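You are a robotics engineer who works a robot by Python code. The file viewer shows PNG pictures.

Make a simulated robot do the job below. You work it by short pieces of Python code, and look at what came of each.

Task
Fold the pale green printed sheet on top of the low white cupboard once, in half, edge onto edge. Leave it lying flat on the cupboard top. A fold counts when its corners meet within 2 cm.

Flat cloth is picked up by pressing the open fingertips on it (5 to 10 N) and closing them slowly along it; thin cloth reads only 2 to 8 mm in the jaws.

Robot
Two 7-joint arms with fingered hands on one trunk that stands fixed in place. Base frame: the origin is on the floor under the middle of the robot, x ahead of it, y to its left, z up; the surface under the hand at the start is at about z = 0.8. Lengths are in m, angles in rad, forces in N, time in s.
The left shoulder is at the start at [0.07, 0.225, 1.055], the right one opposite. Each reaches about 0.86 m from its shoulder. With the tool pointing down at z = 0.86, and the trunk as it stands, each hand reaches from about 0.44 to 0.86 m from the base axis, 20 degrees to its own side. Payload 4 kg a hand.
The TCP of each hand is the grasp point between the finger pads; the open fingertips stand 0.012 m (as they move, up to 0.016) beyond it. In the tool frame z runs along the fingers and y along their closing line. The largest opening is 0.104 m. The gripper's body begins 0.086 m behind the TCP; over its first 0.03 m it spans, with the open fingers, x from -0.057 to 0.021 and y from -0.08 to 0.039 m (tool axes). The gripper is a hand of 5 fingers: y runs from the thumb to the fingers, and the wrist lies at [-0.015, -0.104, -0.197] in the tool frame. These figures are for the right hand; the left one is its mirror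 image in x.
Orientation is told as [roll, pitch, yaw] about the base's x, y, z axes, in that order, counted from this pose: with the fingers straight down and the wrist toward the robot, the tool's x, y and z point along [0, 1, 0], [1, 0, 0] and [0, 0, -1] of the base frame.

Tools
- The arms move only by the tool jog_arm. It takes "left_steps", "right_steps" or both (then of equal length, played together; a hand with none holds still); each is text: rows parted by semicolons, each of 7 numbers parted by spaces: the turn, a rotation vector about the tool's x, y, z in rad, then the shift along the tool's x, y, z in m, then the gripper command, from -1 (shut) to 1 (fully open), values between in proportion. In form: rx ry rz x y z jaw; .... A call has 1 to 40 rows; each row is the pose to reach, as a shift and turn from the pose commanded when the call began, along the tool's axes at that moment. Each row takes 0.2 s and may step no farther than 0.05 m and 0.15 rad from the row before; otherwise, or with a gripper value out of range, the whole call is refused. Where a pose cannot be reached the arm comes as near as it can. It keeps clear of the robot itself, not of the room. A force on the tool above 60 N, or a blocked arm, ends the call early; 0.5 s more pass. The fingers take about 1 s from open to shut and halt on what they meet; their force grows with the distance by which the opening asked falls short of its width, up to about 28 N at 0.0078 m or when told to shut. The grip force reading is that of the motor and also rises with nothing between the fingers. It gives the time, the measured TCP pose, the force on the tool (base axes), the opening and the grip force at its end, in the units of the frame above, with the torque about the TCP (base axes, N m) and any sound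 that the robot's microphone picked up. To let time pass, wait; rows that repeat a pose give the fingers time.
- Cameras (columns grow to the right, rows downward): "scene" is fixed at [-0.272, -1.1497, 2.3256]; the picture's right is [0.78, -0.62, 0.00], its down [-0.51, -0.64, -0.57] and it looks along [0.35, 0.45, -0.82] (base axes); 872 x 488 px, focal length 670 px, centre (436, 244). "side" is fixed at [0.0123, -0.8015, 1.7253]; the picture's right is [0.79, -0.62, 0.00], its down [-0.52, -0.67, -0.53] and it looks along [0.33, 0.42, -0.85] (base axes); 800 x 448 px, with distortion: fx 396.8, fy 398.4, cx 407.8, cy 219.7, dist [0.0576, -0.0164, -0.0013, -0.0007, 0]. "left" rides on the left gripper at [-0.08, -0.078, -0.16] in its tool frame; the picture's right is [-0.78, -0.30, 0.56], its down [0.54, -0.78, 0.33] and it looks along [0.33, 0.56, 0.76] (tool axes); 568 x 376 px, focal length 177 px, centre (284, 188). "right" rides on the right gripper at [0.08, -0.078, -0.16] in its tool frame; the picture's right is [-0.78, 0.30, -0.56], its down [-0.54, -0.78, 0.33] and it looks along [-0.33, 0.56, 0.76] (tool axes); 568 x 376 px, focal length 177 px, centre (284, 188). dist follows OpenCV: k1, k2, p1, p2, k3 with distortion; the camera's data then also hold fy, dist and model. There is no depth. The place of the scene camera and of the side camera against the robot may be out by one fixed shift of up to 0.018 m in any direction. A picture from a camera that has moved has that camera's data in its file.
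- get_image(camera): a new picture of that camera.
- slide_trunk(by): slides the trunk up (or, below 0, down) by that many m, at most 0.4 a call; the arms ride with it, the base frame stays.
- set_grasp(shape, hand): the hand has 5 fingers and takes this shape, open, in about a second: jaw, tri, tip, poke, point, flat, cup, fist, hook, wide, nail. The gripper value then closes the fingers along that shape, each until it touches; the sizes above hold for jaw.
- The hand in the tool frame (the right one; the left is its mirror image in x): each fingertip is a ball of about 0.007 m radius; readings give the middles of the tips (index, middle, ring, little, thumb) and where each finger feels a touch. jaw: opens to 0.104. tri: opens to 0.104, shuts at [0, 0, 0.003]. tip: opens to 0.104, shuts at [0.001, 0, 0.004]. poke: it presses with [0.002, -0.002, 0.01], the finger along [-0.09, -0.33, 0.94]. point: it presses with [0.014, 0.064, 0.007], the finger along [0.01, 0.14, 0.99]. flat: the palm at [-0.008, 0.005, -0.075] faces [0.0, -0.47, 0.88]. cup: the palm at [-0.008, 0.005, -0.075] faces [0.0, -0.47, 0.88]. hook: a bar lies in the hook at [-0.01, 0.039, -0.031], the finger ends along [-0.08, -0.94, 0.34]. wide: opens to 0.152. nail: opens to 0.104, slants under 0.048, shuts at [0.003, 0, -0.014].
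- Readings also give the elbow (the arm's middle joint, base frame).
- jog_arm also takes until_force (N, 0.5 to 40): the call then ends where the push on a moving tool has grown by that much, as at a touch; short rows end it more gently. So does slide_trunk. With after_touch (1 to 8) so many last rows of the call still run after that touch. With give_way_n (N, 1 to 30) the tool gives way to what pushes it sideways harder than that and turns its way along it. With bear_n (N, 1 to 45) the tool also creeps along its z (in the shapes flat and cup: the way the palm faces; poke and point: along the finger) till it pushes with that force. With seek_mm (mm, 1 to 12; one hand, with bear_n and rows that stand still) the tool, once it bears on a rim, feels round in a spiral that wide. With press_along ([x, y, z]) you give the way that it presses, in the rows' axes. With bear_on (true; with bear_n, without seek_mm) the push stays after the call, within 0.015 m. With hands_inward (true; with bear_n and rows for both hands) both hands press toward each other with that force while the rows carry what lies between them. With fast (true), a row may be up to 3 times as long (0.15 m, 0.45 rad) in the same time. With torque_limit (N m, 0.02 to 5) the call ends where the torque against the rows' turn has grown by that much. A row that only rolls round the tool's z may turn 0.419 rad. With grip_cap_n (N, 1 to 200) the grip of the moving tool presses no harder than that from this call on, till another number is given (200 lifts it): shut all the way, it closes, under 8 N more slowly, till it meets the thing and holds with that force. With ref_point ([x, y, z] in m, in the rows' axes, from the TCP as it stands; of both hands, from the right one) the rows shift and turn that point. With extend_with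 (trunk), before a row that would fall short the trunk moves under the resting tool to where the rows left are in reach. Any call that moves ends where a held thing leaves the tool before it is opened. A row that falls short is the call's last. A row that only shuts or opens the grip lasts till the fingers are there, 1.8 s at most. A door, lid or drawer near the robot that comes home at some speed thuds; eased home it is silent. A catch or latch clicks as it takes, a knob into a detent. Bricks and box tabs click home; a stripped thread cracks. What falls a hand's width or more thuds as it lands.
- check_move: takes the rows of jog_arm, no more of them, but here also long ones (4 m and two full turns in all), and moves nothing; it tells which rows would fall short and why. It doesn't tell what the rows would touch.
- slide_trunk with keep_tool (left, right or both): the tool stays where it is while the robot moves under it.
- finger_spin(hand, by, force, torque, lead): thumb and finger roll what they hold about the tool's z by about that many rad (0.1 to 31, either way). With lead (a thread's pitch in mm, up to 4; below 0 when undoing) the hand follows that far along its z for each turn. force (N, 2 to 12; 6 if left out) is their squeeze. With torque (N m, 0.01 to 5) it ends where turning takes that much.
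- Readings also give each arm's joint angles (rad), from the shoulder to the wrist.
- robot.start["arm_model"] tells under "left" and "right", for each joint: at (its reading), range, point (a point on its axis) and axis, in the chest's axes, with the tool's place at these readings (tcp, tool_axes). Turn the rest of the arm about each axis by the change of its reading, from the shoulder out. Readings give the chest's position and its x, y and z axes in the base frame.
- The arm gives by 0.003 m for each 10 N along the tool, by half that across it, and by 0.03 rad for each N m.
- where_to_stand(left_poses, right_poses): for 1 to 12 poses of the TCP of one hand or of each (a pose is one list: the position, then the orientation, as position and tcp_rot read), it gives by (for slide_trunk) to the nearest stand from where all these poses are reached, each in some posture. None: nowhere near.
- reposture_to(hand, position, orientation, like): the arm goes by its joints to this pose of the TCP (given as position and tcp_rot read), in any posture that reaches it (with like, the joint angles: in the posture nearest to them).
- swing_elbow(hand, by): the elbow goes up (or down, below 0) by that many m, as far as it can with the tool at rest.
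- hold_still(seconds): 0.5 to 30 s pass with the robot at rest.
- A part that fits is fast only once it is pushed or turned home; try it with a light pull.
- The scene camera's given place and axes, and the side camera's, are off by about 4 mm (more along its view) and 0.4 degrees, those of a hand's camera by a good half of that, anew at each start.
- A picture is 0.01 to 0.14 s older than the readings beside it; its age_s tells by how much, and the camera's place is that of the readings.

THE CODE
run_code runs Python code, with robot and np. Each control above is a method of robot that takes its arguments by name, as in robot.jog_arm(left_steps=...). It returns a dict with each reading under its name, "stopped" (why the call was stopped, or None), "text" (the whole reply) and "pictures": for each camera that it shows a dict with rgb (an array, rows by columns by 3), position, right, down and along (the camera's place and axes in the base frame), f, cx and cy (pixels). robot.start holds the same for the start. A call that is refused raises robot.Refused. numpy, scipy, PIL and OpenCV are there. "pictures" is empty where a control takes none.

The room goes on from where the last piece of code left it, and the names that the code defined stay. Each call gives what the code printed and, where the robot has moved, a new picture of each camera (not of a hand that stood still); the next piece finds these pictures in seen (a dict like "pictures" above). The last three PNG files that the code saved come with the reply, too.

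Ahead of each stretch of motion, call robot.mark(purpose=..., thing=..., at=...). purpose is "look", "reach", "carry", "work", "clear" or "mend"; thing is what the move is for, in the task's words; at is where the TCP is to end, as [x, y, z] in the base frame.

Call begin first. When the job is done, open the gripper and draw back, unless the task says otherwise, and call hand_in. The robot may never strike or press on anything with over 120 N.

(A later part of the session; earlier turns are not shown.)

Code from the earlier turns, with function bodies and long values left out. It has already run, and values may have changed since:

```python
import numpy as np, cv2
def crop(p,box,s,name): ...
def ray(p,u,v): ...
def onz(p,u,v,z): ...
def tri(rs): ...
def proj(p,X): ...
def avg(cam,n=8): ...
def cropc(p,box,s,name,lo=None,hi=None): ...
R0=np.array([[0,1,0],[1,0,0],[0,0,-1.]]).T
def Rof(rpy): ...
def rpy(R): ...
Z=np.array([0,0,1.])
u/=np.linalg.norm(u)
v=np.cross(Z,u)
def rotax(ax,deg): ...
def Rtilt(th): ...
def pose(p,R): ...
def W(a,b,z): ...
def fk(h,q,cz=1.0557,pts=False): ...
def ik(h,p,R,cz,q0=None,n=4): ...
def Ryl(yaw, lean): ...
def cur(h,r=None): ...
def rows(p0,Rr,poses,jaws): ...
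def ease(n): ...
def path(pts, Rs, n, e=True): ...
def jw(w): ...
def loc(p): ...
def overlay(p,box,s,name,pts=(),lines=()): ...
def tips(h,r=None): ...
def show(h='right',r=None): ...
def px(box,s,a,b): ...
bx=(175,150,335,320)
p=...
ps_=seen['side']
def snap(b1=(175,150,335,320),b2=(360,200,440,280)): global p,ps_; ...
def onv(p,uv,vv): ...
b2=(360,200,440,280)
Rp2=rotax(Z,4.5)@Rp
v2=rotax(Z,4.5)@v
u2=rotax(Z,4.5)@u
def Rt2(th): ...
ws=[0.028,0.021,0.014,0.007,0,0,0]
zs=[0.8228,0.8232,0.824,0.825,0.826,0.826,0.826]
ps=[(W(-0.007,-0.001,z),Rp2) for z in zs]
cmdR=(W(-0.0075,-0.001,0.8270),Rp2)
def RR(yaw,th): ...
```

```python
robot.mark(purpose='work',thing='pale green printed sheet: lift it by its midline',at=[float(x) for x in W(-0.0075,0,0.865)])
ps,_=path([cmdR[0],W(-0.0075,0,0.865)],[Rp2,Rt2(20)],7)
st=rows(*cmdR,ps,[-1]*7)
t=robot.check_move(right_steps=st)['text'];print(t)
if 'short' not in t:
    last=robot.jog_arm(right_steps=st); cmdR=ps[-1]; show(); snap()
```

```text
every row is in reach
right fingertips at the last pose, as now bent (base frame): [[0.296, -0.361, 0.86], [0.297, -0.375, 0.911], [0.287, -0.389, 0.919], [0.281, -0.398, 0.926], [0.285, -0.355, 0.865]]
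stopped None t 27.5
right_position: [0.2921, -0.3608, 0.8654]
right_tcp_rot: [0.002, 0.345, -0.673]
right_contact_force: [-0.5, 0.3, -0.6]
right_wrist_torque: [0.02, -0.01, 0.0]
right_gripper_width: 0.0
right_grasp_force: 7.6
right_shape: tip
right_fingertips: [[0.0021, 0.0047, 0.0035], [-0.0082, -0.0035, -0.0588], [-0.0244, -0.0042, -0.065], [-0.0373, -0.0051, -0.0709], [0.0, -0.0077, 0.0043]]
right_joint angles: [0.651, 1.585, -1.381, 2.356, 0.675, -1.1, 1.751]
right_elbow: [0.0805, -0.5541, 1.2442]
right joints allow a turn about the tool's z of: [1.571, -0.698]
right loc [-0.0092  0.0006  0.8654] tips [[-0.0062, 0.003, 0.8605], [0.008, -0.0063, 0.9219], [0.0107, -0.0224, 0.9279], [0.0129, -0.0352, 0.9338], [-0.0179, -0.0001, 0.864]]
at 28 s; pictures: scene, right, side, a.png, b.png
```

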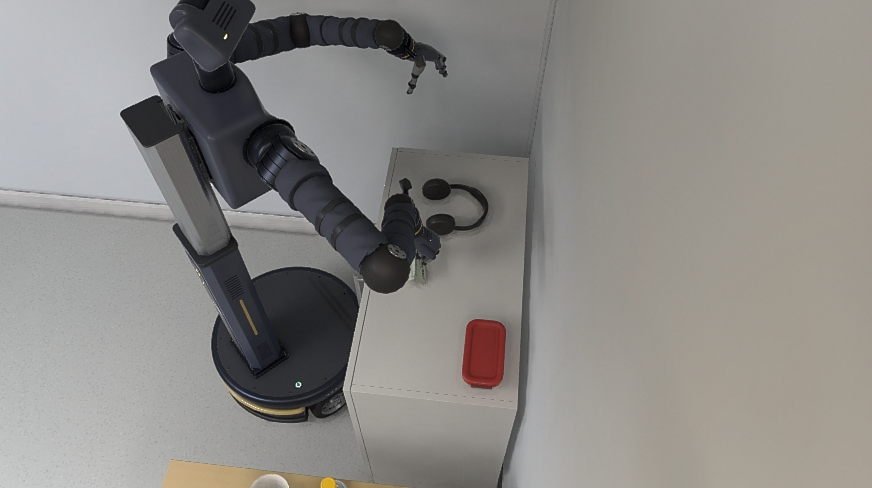

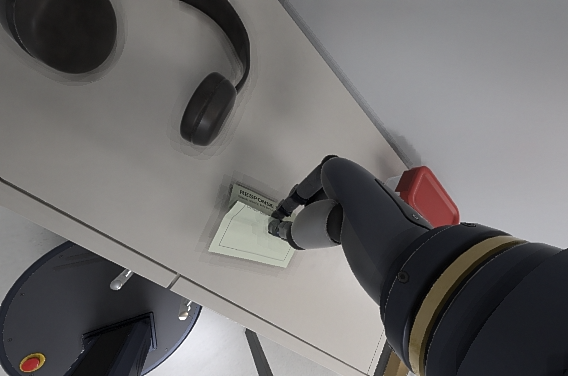

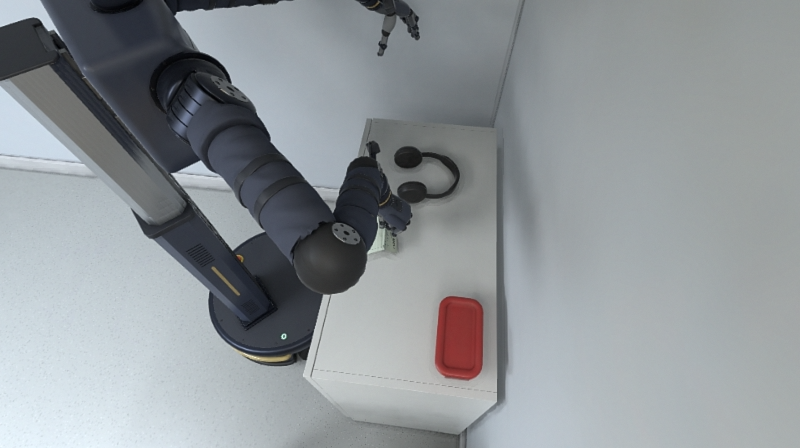

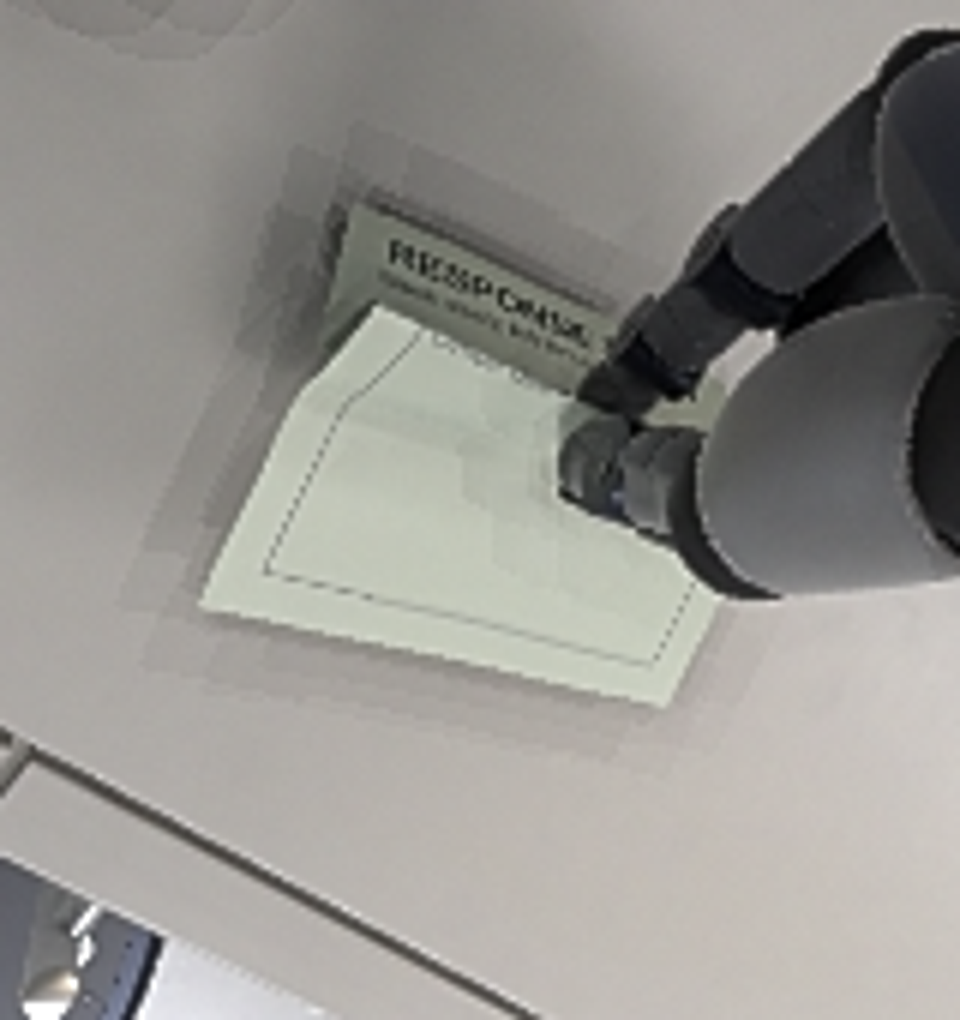

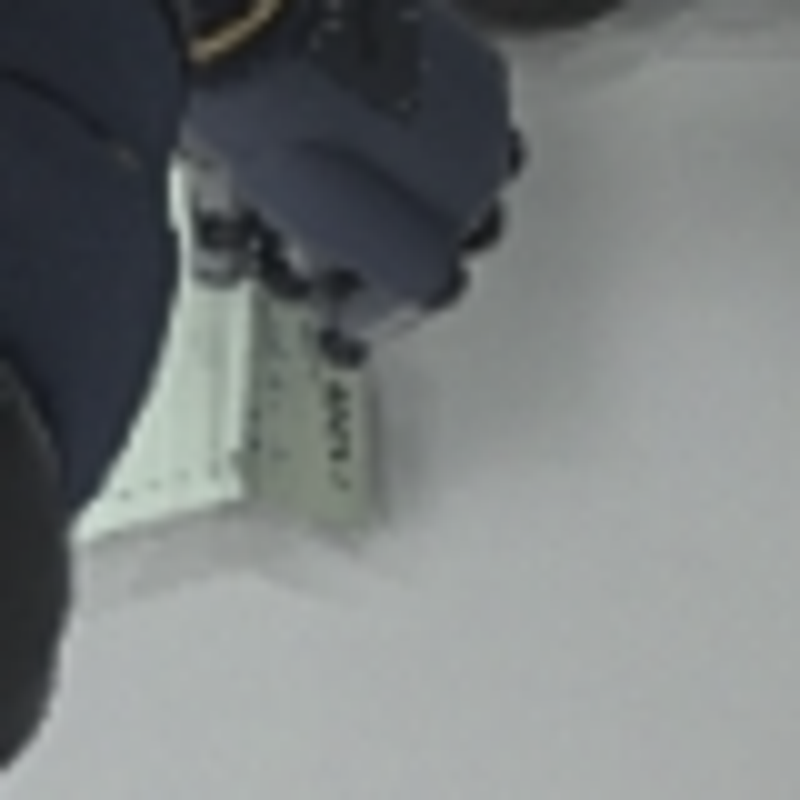

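```python
def sidefix(q):
    q=dict(q); q['position']=np.array(q['position'])+0.0052*u-0.0025*v; return q
sf=sidefix(ps_)
def tool(X,h='right'):
    pp,R=cur(h); return R.T@(np.array(X)-pp)
def ontoolx(p,uv,xx,h='right'):
    pp,R=cur(h); o,d=ray(p,*uv); t=(xx-(o-pp)@R[:,0])/(d@R[:,0]); return o+t*d
x,e=tri([ray(p,*px(bx,6,665,708)),ray(sf,*px(b2,10,72,548))]); print('C',loc(x),tool(x),e)
for n,q in dict(crest=(378,305),k1=(308,380),k2=(290,408),D=(200,607),A=(357,205),far=(325,335)).items():
    print(n,[(loc(X),tool(X)) for X in [ontoolx(p,px(bx,6,*q),xx) for xx in (0.048,0.053)]])
for n,q in dict(crest=(240,495),B=(365,530)).items():
    print(n,[(loc(X),tool(X)) for X in [ontoolx(sf,px(b2,10,*q),xx) for xx in (-0.048,-0.053)]])
```

```text
C [-0.0499 -0.0628  0.8223] [-0.06   -0.0284  0.0558] [0.0008, 0.0008]
crest [(array([-0.0157,  0.0483,  0.8544]), array([0.048 , 0.0013, 0.0113])), (array([-0.0185,  0.053 ,  0.8843]), array([ 0.053 , -0.0111, -0.0159]))]
k1 [(array([-0.0325,  0.047 ,  0.8319]), array([ 0.048 , -0.007 ,  0.0383])), (array([-0.0327,  0.0519,  0.8653]), array([ 0.053 , -0.0181,  0.0068]))]
k2 [(array([-0.0385,  0.0465,  0.8314]), array([ 0.048 , -0.0125,  0.0408])), (array([-0.0377,  0.0515,  0.8648]), array([ 0.053 , -0.0227,  0.0089]))]
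D [(array([-0.0696,  0.044 ,  0.8616]), array([ 0.048 , -0.0521,  0.0228])), (array([-0.0639,  0.0494,  0.8903]), array([ 0.053 , -0.0561, -0.0062]))]
A [(array([0.015 , 0.051 , 0.7351]), array([0.048 , 0.0706, 0.1131])), (array([0.0074, 0.0553, 0.7838]), array([0.053 , 0.0473, 0.0698]))]
far [(array([-0.0233,  0.0477,  0.8191]), array([0.048 , 0.006 , 0.0471])), (array([-0.0249,  0.0526,  0.8545]), array([ 0.053 , -0.0071,  0.0142]))]
crest [(array([-0.0092, -0.0475,  0.8291]), array([-0.048 ,  0.0086,  0.0354])), (array([-0.0082, -0.0524,  0.8385]), array([-0.053 ,  0.0061,  0.0262]))]
B [(array([ 0.0221, -0.0449,  0.8103]), array([-0.048 ,  0.0445,  0.0424])), (array([ 0.0228, -0.0499,  0.82  ]), array([-0.053 ,  0.0416,  0.0332]))]
at 28 s; pictures: none, as the robot has not moved
```

```python
robot.mark(purpose='work',thing='pale green printed sheet: turn it onto its side',at=[float(x) for x in W(-0.047,0.02,0.866)])
ps,_=path([cmdR[0],W(-0.025,0.01,0.885),W(-0.047,0.022,0.866)],[cmdR[1],RR(-50,68)],13)
st=rows(*cmdR,ps,[-1]*13)
t=robot.check_move(right_steps=st)['text'];print(t)
if 'short' not in t:
    last=robot.jog_arm(right_steps=st); cmdR=ps[-1]; show(); snap(b2=(340,190,430,270))
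```

```text
every row is in reach
right fingertips at the last pose, as now bent (base frame): [[0.279, -0.316, 0.86], [0.307, -0.365, 0.891], [0.297, -0.379, 0.895], [0.292, -0.391, 0.898], [0.275, -0.313, 0.872]]
stopped None t 30.5
right_position: [0.2798, -0.319, 0.8673]
right_tcp_rot: [0.005, 1.184, -0.866]
right_contact_force: [-0.1, 0.3, 0.2]
right_wrist_torque: [0.0, -0.01, 0.02]
right_gripper_width: 0.0
right_grasp_force: 6.8
right_shape: tip
right_fingertips: [[0.0025, 0.0036, 0.0044], [-0.0082, -0.0035, -0.0588], [-0.0244, -0.0042, -0.065], [-0.0373, -0.0051, -0.0709], [0.0, -0.0077, 0.0043]]
right_joint angles: [0.682, 1.408, -1.297, 1.84, 1.817, -1.208, 1.117]
right_elbow: [0.1219, -0.5435, 1.2023]
right joints allow a turn about the tool's z of: [2.094, -2.618]
right loc [-0.0468  0.0227  0.8673] tips [[-0.0492, 0.0255, 0.8623], [0.005, 0.0083, 0.8927], [0.0086, -0.0084, 0.8957], [0.0121, -0.0219, 0.8987], [-0.0536, 0.0235, 0.8728]]
at 31 s; pictures: scene, right, side, a.png, b.png
```

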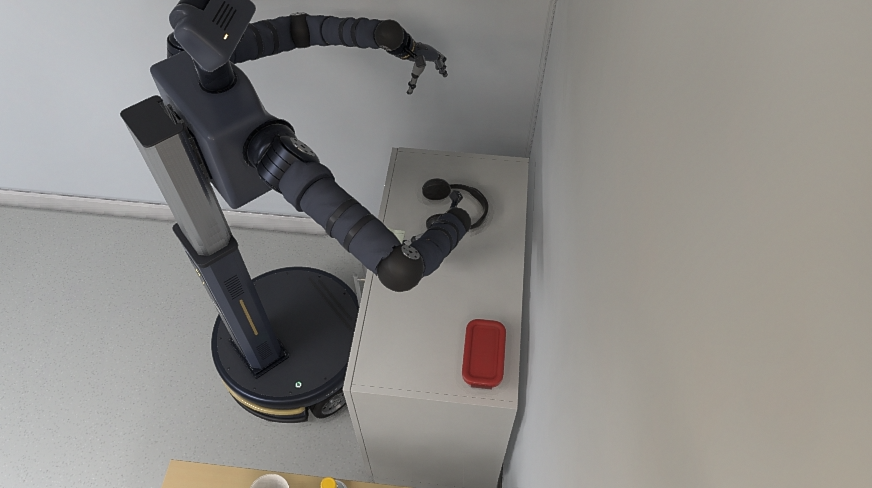

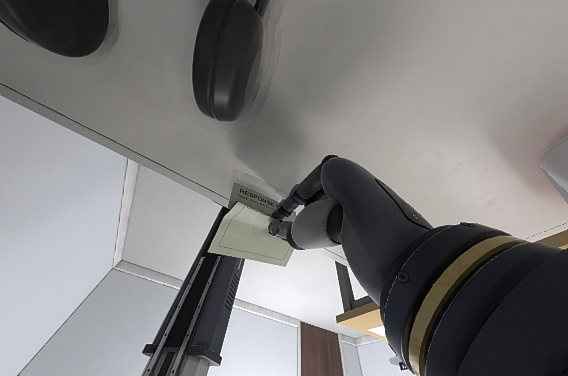

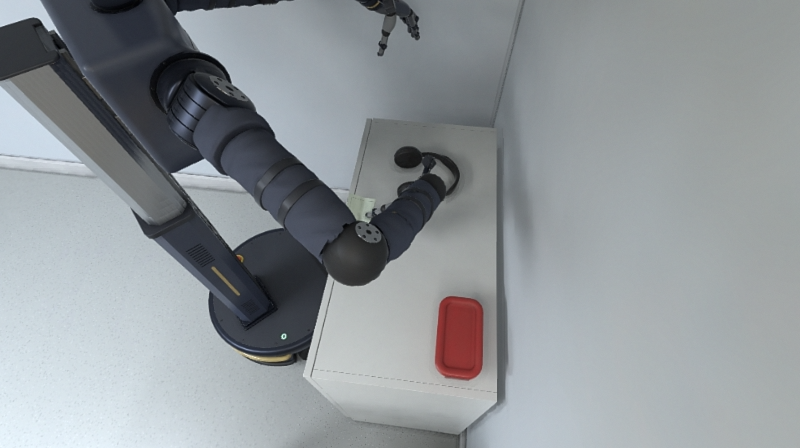

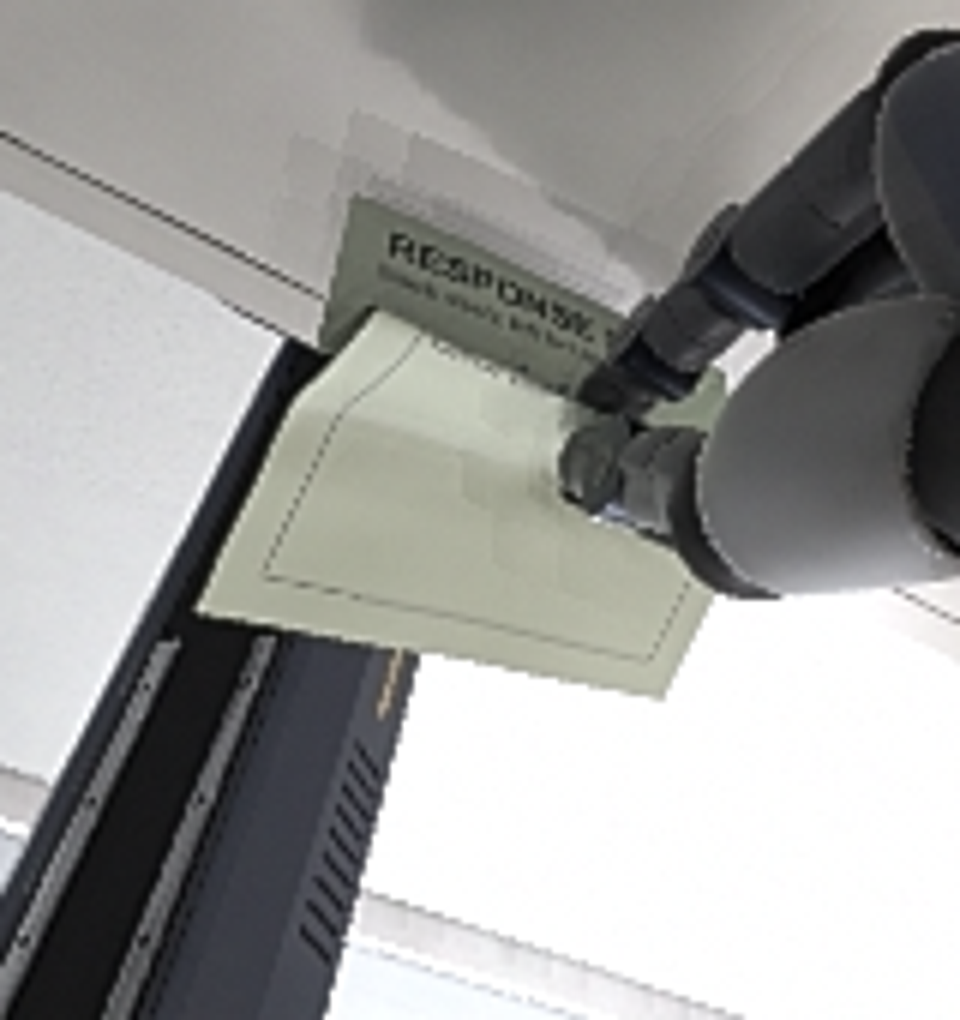

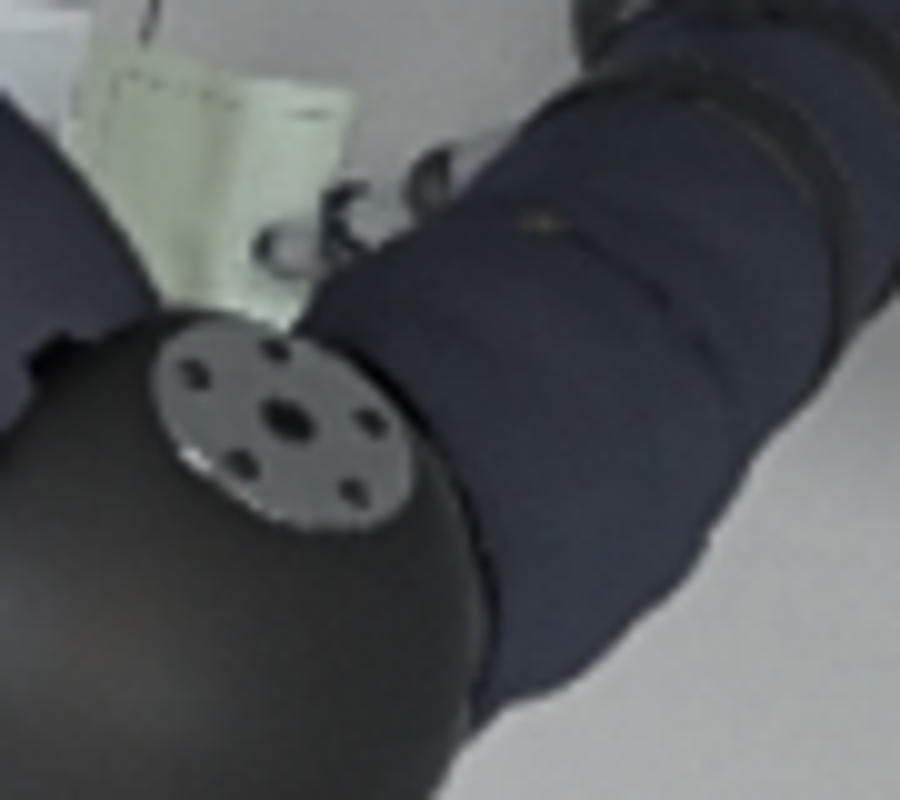

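```python
b3=(340,190,430,270); sf=sidefix(ps_)
for n,(a,b) in dict(D=((195,612),(97,35)),crest=((375,308),(352,95)),k=((297,395),(235,78))).items():
    x,e=tri([ray(p,*px(bx,6,*a)),ray(sf,*px(b3,10,*b))]); print(n,loc(x),tool(x),e)
for n,q in dict(A=(355,195),far=(320,345)).items():
    print(n,[(loc(X),tool(X)) for X in [ontoolx(p,px(bx,6,*q),xx) for xx in (0.050,0.055,0.06)]])
for n,q in dict(B=(725,372),C=(662,700)).items():
    print(n,[(loc(X),tool(X)) for X in [ontoolx(p,px(bx,6,*q),xx) for xx in (-0.045,-0.05,-0.055)]])
```

```text
D [-0.1102  0.0742  0.8918] [ 0.0438 -0.0487  0.0547] [0.0006, 0.0006]
crest [-0.0448  0.0745  0.871 ] [ 0.0517 -0.0049  0.0024] [0.0007, 0.0007]
k [-0.0762  0.0782  0.8682] [ 0.0516 -0.0142  0.0327] [0.0015, 0.0015]
A [(array([-0.1271,  0.0827,  0.747 ]), array([0.05  , 0.0788, 0.1258])), (array([-0.0932,  0.0837,  0.7881]), array([0.055 , 0.0533, 0.0792])), (array([-0.0592,  0.0847,  0.8293]), array([0.06  , 0.0279, 0.0325]))]
far [(array([-0.0796,  0.0769,  0.8503]), array([0.05  , 0.0011, 0.0425])), (array([-0.0534,  0.0788,  0.8746]), array([ 0.055 , -0.0116,  0.0095])), (array([-0.0273,  0.0808,  0.8988]), array([ 0.06  , -0.0244, -0.0235]))]
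B [(array([-0.0802, -0.0185,  0.7994]), array([-0.045 ,  0.0521,  0.0519])), (array([-0.0866, -0.0228,  0.7915]), array([-0.05  ,  0.0572,  0.0603])), (array([-0.093 , -0.0271,  0.7836]), array([-0.055 ,  0.0623,  0.0687]))]
C [(array([-0.0982, -0.0166,  0.8814]), array([-0.045 , -0.0307,  0.0377])), (array([-0.1054, -0.0208,  0.8768]), array([-0.05  , -0.0289,  0.0455])), (array([-0.1125, -0.025 ,  0.8721]), array([-0.055 , -0.0271,  0.0534]))]
at 31 s; pictures: none, as the robot has not moved
```

```python
robot.mark(purpose='work',thing='pale green printed sheet: lay it on its side, folded',at=[float(x) for x in W(0.003,0.017,0.82)])
ps,_=path([cmdR[0],W(-0.035,0.021,0.852),W(-0.008,0.018,0.84),W(0.003,0.017,0.819)],[cmdR[1],RR(-50,58)],14)
st=rows(*cmdR,ps,[-1]*14)
t=robot.check_move(right_steps=st)['text'];print(t)
if 'short' not in t:
    last=robot.jog_arm(right_steps=st,until_force=3); cmdR=ps[-1]; show(); snap(b2=(340,190,430,270))
```

```text
every row is in reach
right fingertips at the last pose, as now bent (base frame): [[0.313, -0.354, 0.814], [0.337, -0.398, 0.853], [0.327, -0.412, 0.858], [0.321, -0.424, 0.861], [0.307, -0.35, 0.824]]
stopped None t 34.4
right_position: [0.3117, -0.3558, 0.8183]
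right_tcp_rot: [0.011, 1.012, -0.856]
right_contact_force: [-0.1, 0.3, -0.3]
right_wrist_torque: [-0.01, 0.01, 0.0]
right_gripper_width: 0.0
right_grasp_force: 7.0
right_shape: tip
right_fingertips: [[0.0025, 0.0036, 0.0044], [-0.0082, -0.0035, -0.0588], [-0.0244, -0.0042, -0.065], [-0.0373, -0.0051, -0.0709], [0.0, -0.0077, 0.0043]]
right_joint angles: [0.667, 1.351, -1.3, 1.719, 1.655, -1.122, 1.107]
right_elbow: [0.1294, -0.5417, 1.1853]
right joints allow a turn about the tool's z of: [2.094, -2.443]
right loc [0.0016 0.0177 0.8183] tips [[0.0001, 0.0204, 0.8129], [0.0484, 0.004, 0.8524], [0.0515, -0.0127, 0.8562], [0.0545, -0.026, 0.86], [-0.006, 0.0185, 0.8225]]
at 34 s; pictures: scene, right, side, a.png, b.png
```

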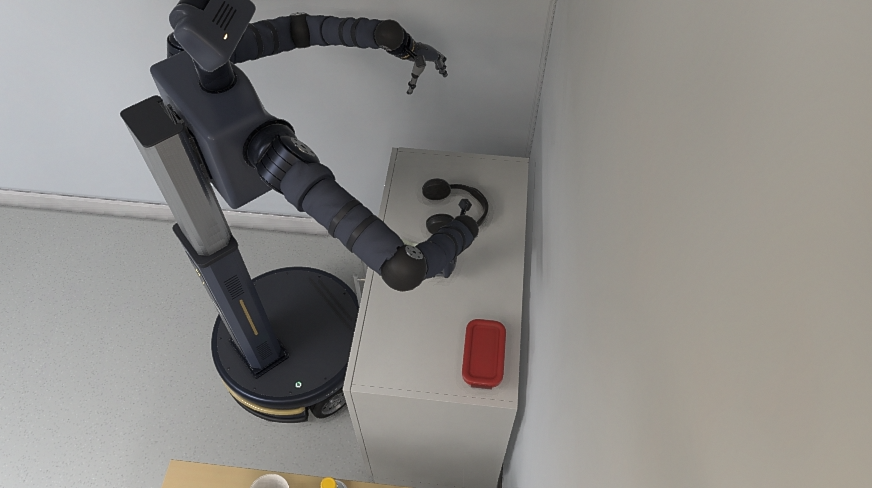

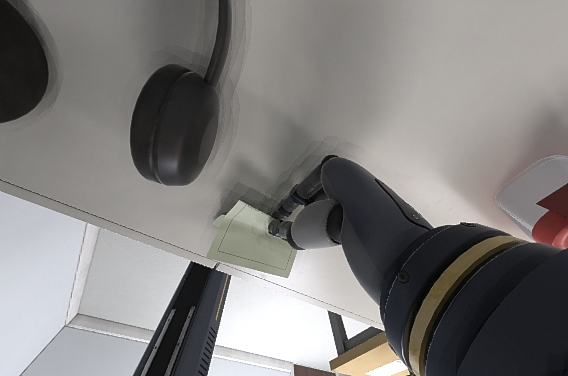

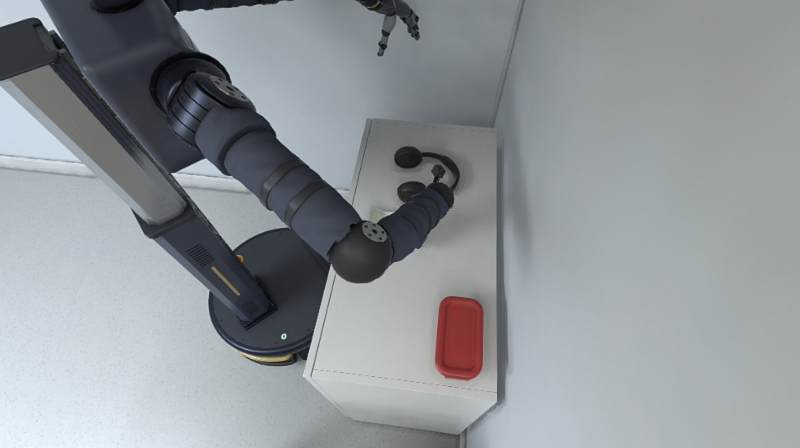

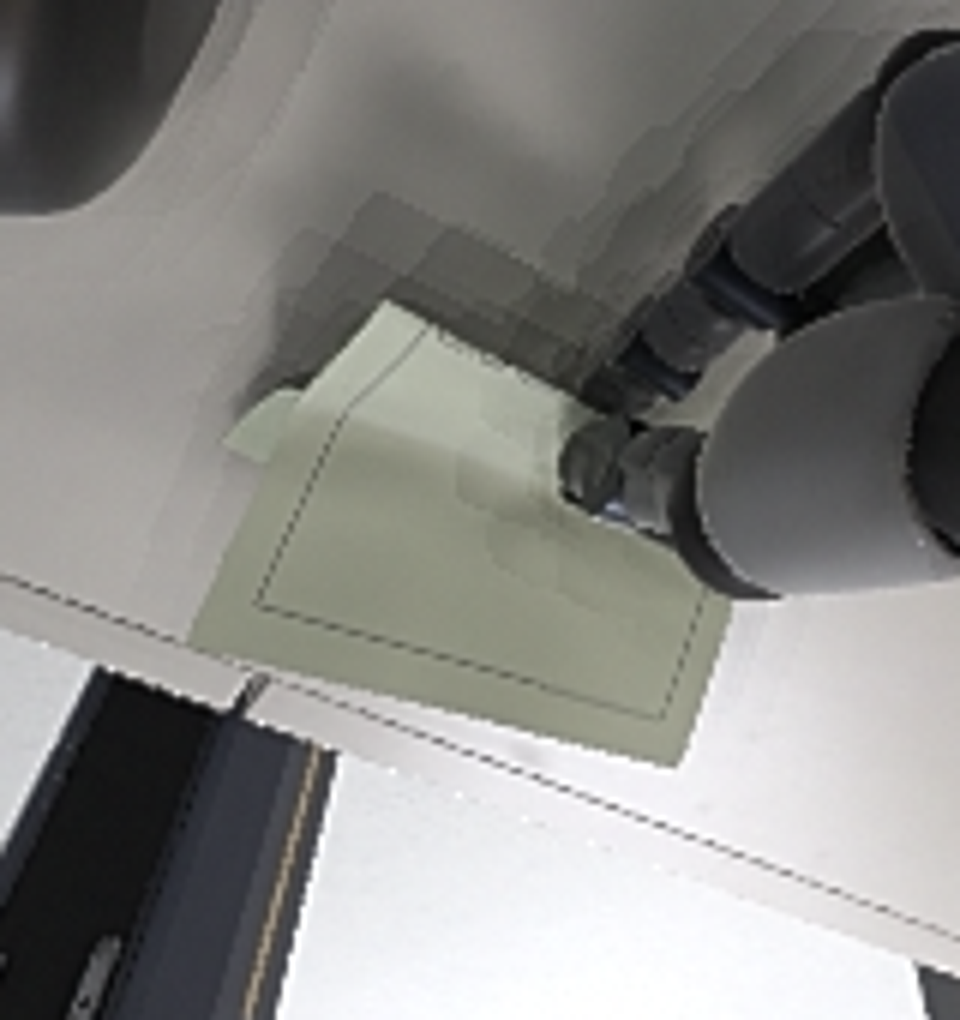

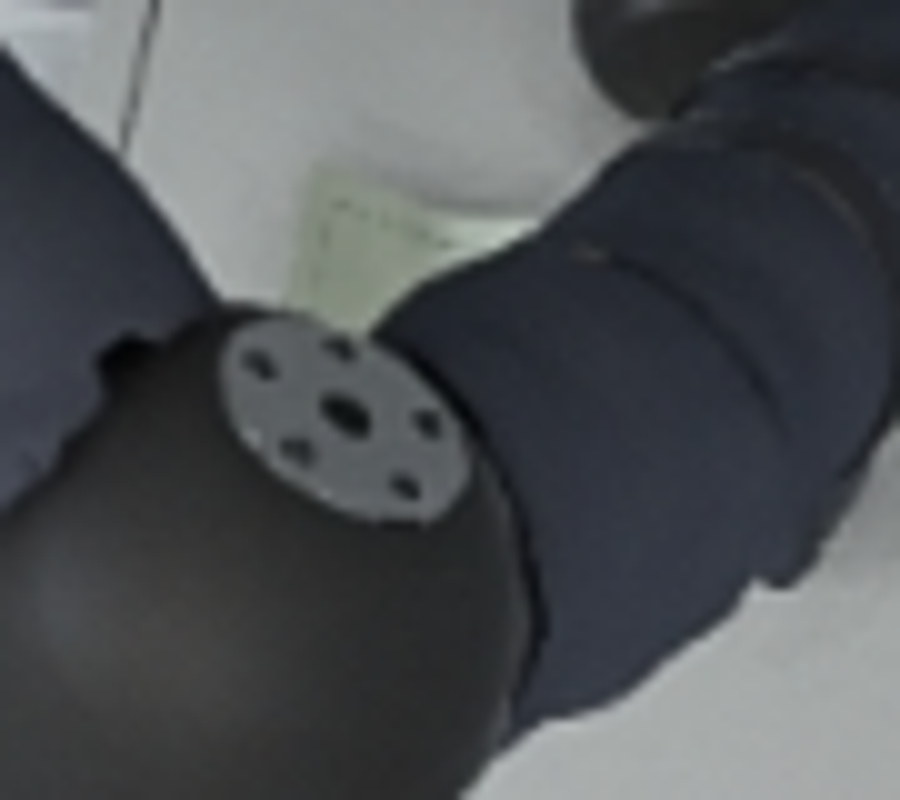

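```python
sf=sidefix(ps_)
print('A',loc(onz(p,*px(bx,6,222,440),0.801)))
x,e=tri([ray(p,*px(bx,6,188,642)),ray(sf,*px(b3,10,318,165))]); print('D',loc(x),tool(x),e)
x,e=tri([ray(p,*px(bx,6,300,395)),ray(sf,*px(b3,10,425,210))]); print('k',loc(x),tool(x),e)
print('C',[(loc(X)) for X in [ontoolx(p,px(bx,6,678,770),xx) for xx in (-0.052,-0.057,-0.06)]])
print('crest',[(loc(X)) for X in [ontoolx(p,px(bx,6,385,298),xx) for xx in (0.052,)]])
pL,RL0=cur('left'); print(loc(pL))
for yaw,lean in ((-60,30),(-70,30),(-75,25),(-80,30),(-70,35)):
    ps,_=path([pL,W(-0.10,0.20,1.02),W(-0.07,0.04,0.93),W(-0.06,0.025,0.885)],[RL0,Ryl(yaw,lean)],20)
    ps2,_=path([ps[-1][0],W(-0.055,0.022,0.808)],[Ryl(yaw,lean)]*2,6)
    print(yaw,lean,robot.check_move(left_steps=rows(pL,RL0,ps+ps2,[1]*26))['text'])
```

```text
A [-0.0549  0.0785  0.801 ]
D [-0.0554  0.0692  0.8461] [ 0.0449 -0.0564  0.0384] [0.0001, 0.0001]
k [-0.0267  0.0731  0.8171] [ 0.0519 -0.017   0.0299] [0.0033, 0.0033]
C [array([-0.0552, -0.0284,  0.8367]), array([-0.0613, -0.0327,  0.8316]), array([-0.0649, -0.0353,  0.8286])]
crest [array([0.0115, 0.0688, 0.8302])]
[-0.0182  0.4485  1.0615]
-60 30 every row is in reach
left fingertips at the last pose, as now bent (base frame): [[0.294, -0.362, 0.835], [0.31, -0.354, 0.834], [0.324, -0.345, 0.838], [0.331, -0.327, 0.853], [0.248, -0.271, 0.777]]
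-70 30 every row is in reach
left fingertips at the last pose, as now bent (base frame): [[0.285, -0.365, 0.835], [0.302, -0.36, 0.834], [0.318, -0.353, 0.838], [0.328, -0.337, 0.853], [0.256, -0.267, 0.777]]
-75 25 every row is in reach
left fingertips at the last pose, as now bent (base frame): [[0.282, -0.367, 0.83], [0.298, -0.364, 0.829], [0.315, -0.359, 0.833], [0.326, -0.345, 0.849], [0.26, -0.263, 0.781]]
-80 30 every row is in reach
left fingertips at the last pose, as now bent (base frame): [[0.276, -0.366, 0.835], [0.293, -0.364, 0.834], [0.31, -0.36, 0.838], [0.323, -0.346, 0.853], [0.265, -0.265, 0.777]]
-70 35 every row is in reach
left fingertips at the last pose, as now bent (base frame): [[0.285, -0.362, 0.839], [0.301, -0.358, 0.839], [0.317, -0.351, 0.843], [0.326, -0.333, 0.856], [0.257, -0.27, 0.773]]
at 34 s; pictures: scene, side
```

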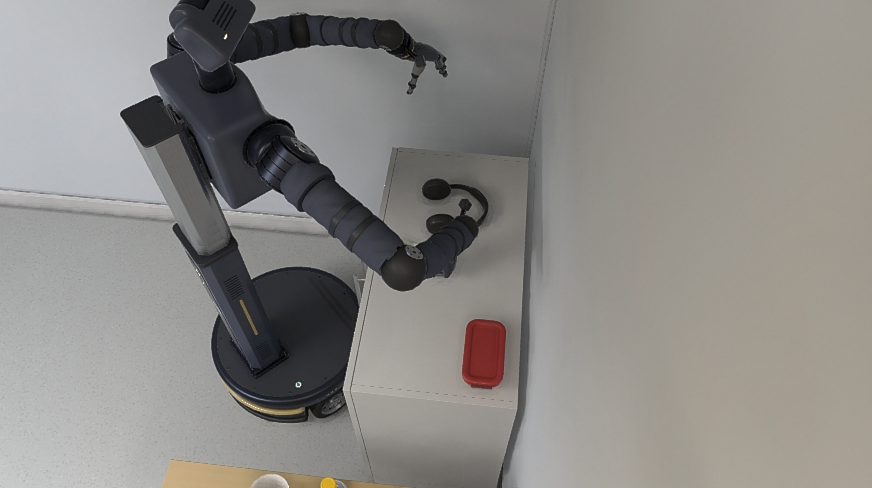

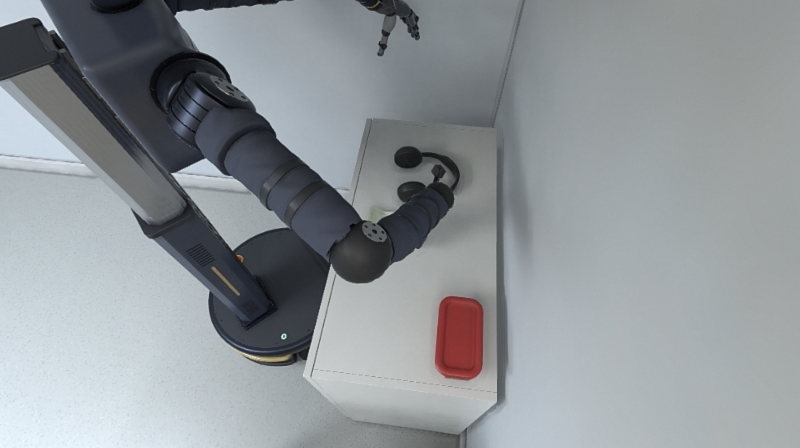

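```python
robot.mark(purpose='reach',thing='pale green printed sheet: its two free edges',at=[float(x) for x in W(-0.046,0.022,0.868)])
last=robot.set_grasp(shape='poke',hand='left')
RLh=Ryl(-70,27)
pL,RL0=cur('left')
ps,_=path([pL,W(-0.08,0.20,1.02),W(-0.05,0.04,0.93),W(-0.046,0.022,0.868)],[RL0,RLh],20)
st=rows(pL,RL0,ps,[1]*20)
t=robot.check_move(left_steps=st)['text'];print(t)
if 'short' not in t:
    last=robot.jog_arm(left_steps=st); cmdL=ps[-1]; show('left'); snap(b2=(340,190,430,270))
    pl=robot.get_image(camera='left')['pictures']['left']; overlay(pl,(220,130,400,320),5,'b.png')
```

```text
every row is in reach
left fingertips at the last pose, as now bent (base frame): [[0.281, -0.327, 0.866], [0.281, -0.296, 0.904], [0.294, -0.284, 0.909], [0.304, -0.275, 0.915], [0.264, -0.308, 0.903]]
stopped None t 40.4
left_position: [0.2802, -0.3203, 0.868]
left_tcp_rot: [0.0, -0.471, -1.223]
left_contact_force: [0.9, 0.5, 0.7]
left_wrist_torque: [0.01, 0.03, -0.01]
left_gripper_width: 0.0002
left_grasp_force: 0.0
left_shape: poke
left_fingertips: [[-0.0026, 0.001, 0.0028], [0.0089, -0.0041, -0.0468], [0.0251, -0.007, -0.056], [0.0376, -0.008, -0.0608], [-0.0063, -0.0035, -0.0406]]
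left_joint angles: [0.637, -0.119, -1.641, 1.588, -0.059, -0.702, 0.803]
left_elbow: [0.2647, 0.1673, 0.9897]
left joints allow a turn about the tool's z of: [0.873, -0.175]
left loc [-0.0456  0.022   0.868 ] tips [[-0.0449, 0.0187, 0.866], [-0.0638, 0.0412, 0.9078], [-0.0625, 0.0587, 0.9147], [-0.0596, 0.0713, 0.9185], [-0.0677, 0.0262, 0.9026]]
at 40 s; pictures: scene, left, side, a.png, b.png
```

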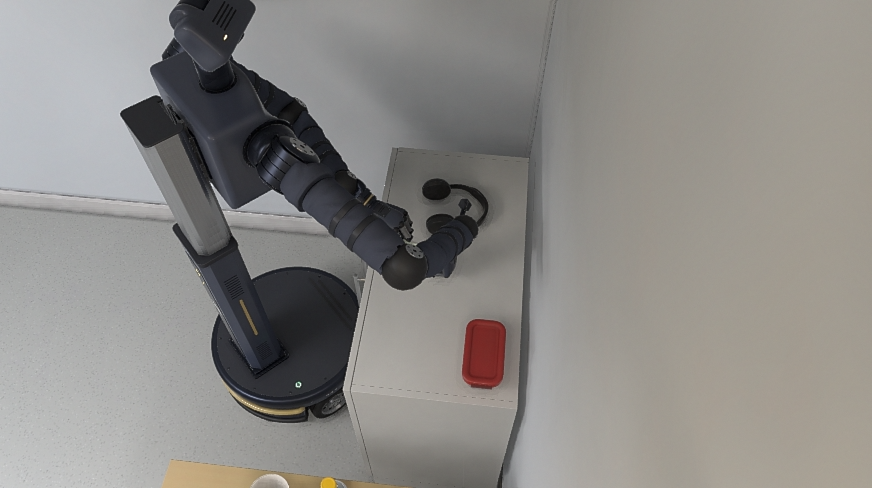

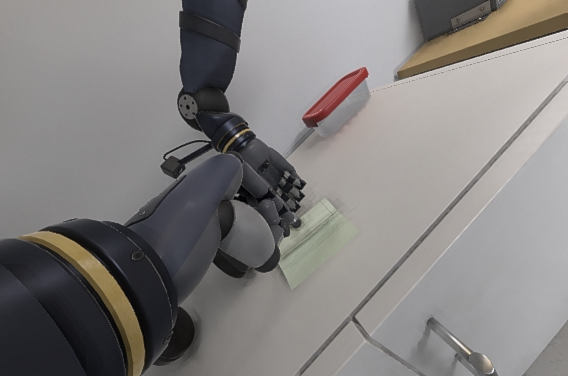

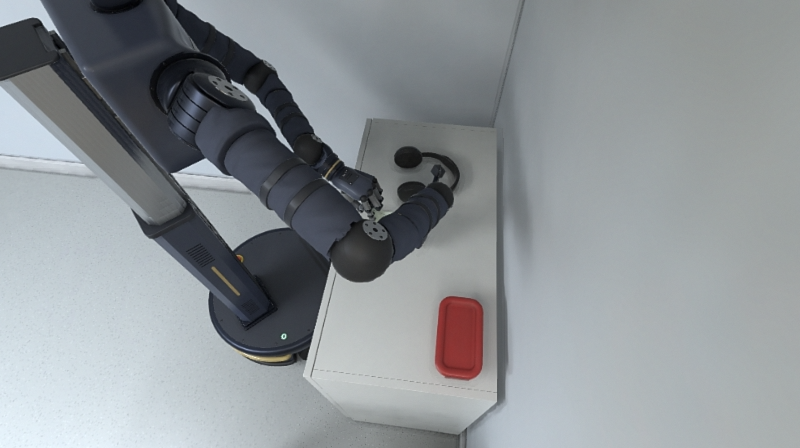

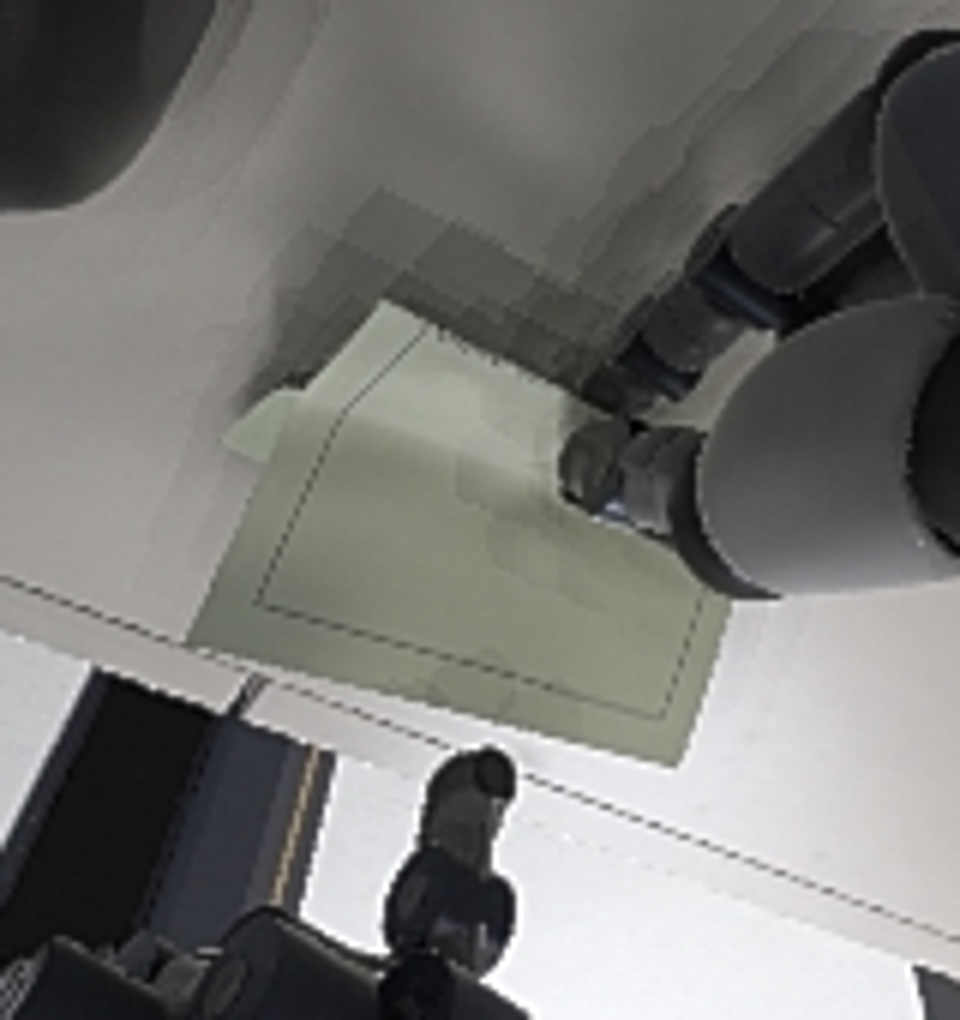

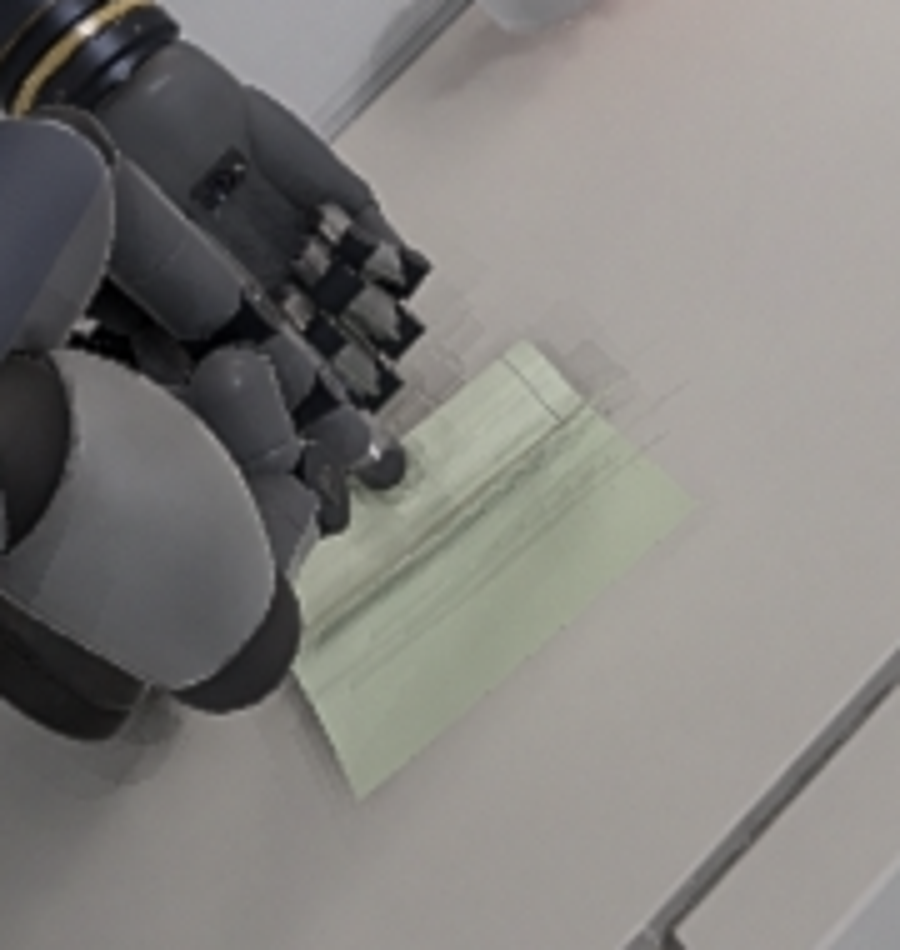

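```python
bl=(220,130,400,320)
print('A',loc(onz(pl,*px(bl,5,357,800),0.801)),'B',loc(onz(pl,*px(bl,5,697,502),0.801)))
robot.mark(purpose='work',thing='pale green printed sheet: hold edge onto edge',at=[float(x) for x in W(-0.056,0.026,0.811)])
way=[(-0.046,0.858),(-0.046,0.848),(-0.047,0.840),(-0.050,0.832),(-0.0535,0.824),(-0.0555,0.818),(-0.056,0.814),(-0.056,0.811),(-0.056,0.808),(-0.056,0.805),(-0.056,0.802)]
ps=[(W(a,0.022+0.004*min(1,i/5),z),RLh) for i,(a,z) in enumerate(way)]
last=robot.jog_arm(left_steps=rows(*cmdL,ps,[1]*len(ps)),until_force=3); show('left')
def snap2(b1=(175,150,335,320),b2=(220,130,400,320)):
    global p,pl
    p=robot.get_image(camera='right')['pictures']['right']; pl=robot.get_image(camera='left')['pictures']['left']
    overlay(p,b1,6,'a.png'); overlay(pl,b2,5,'b.png')
snap2()
```

```text
A [-0.0552  0.0795  0.801 ] B [-0.0713 -0.0253  0.801 ]
stopped stopped in row 11 (left hand): the force on the tool changed by as much as was asked; the commanded pose now lies on the row's line, as far along as the tool got t 43.9
left_position: [0.2753, -0.3114, 0.8109]
left_tcp_rot: [-0.001, -0.471, -1.223]
left_contact_force: [0.8, -0.4, 1.3]
left_wrist_torque: [-0.03, 0.0, 0.01]
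left_gripper_width: 0.0002
left_grasp_force: 0.0
left_shape: poke
left_fingertips: [[-0.0026, 0.001, 0.0028], [0.0089, -0.0041, -0.0468], [0.0251, -0.007, -0.056], [0.0376, -0.008, -0.0608], [-0.0063, -0.0035, -0.0406]]
left_joint angles: [0.489, -0.091, -1.599, 1.459, -0.161, -0.548, 0.745]
left_elbow: [0.2226, 0.1745, 0.9616]
left joints allow a turn about the tool's z of: [0.873, -0.175]
stopped in row 11 (left hand): the force on the tool changed by as much as was asked; the commanded pose now lies on the row's line, as far along as the tool got
left loc [-0.0553  0.0252  0.8109] tips [[-0.0545, 0.0219, 0.8089], [-0.0734, 0.0444, 0.8507], [-0.0721, 0.0619, 0.8576], [-0.0692, 0.0745, 0.8614], [-0.0773, 0.0293, 0.8455]]
at 44 s; pictures: scene, left, side, a.png, b.png
```

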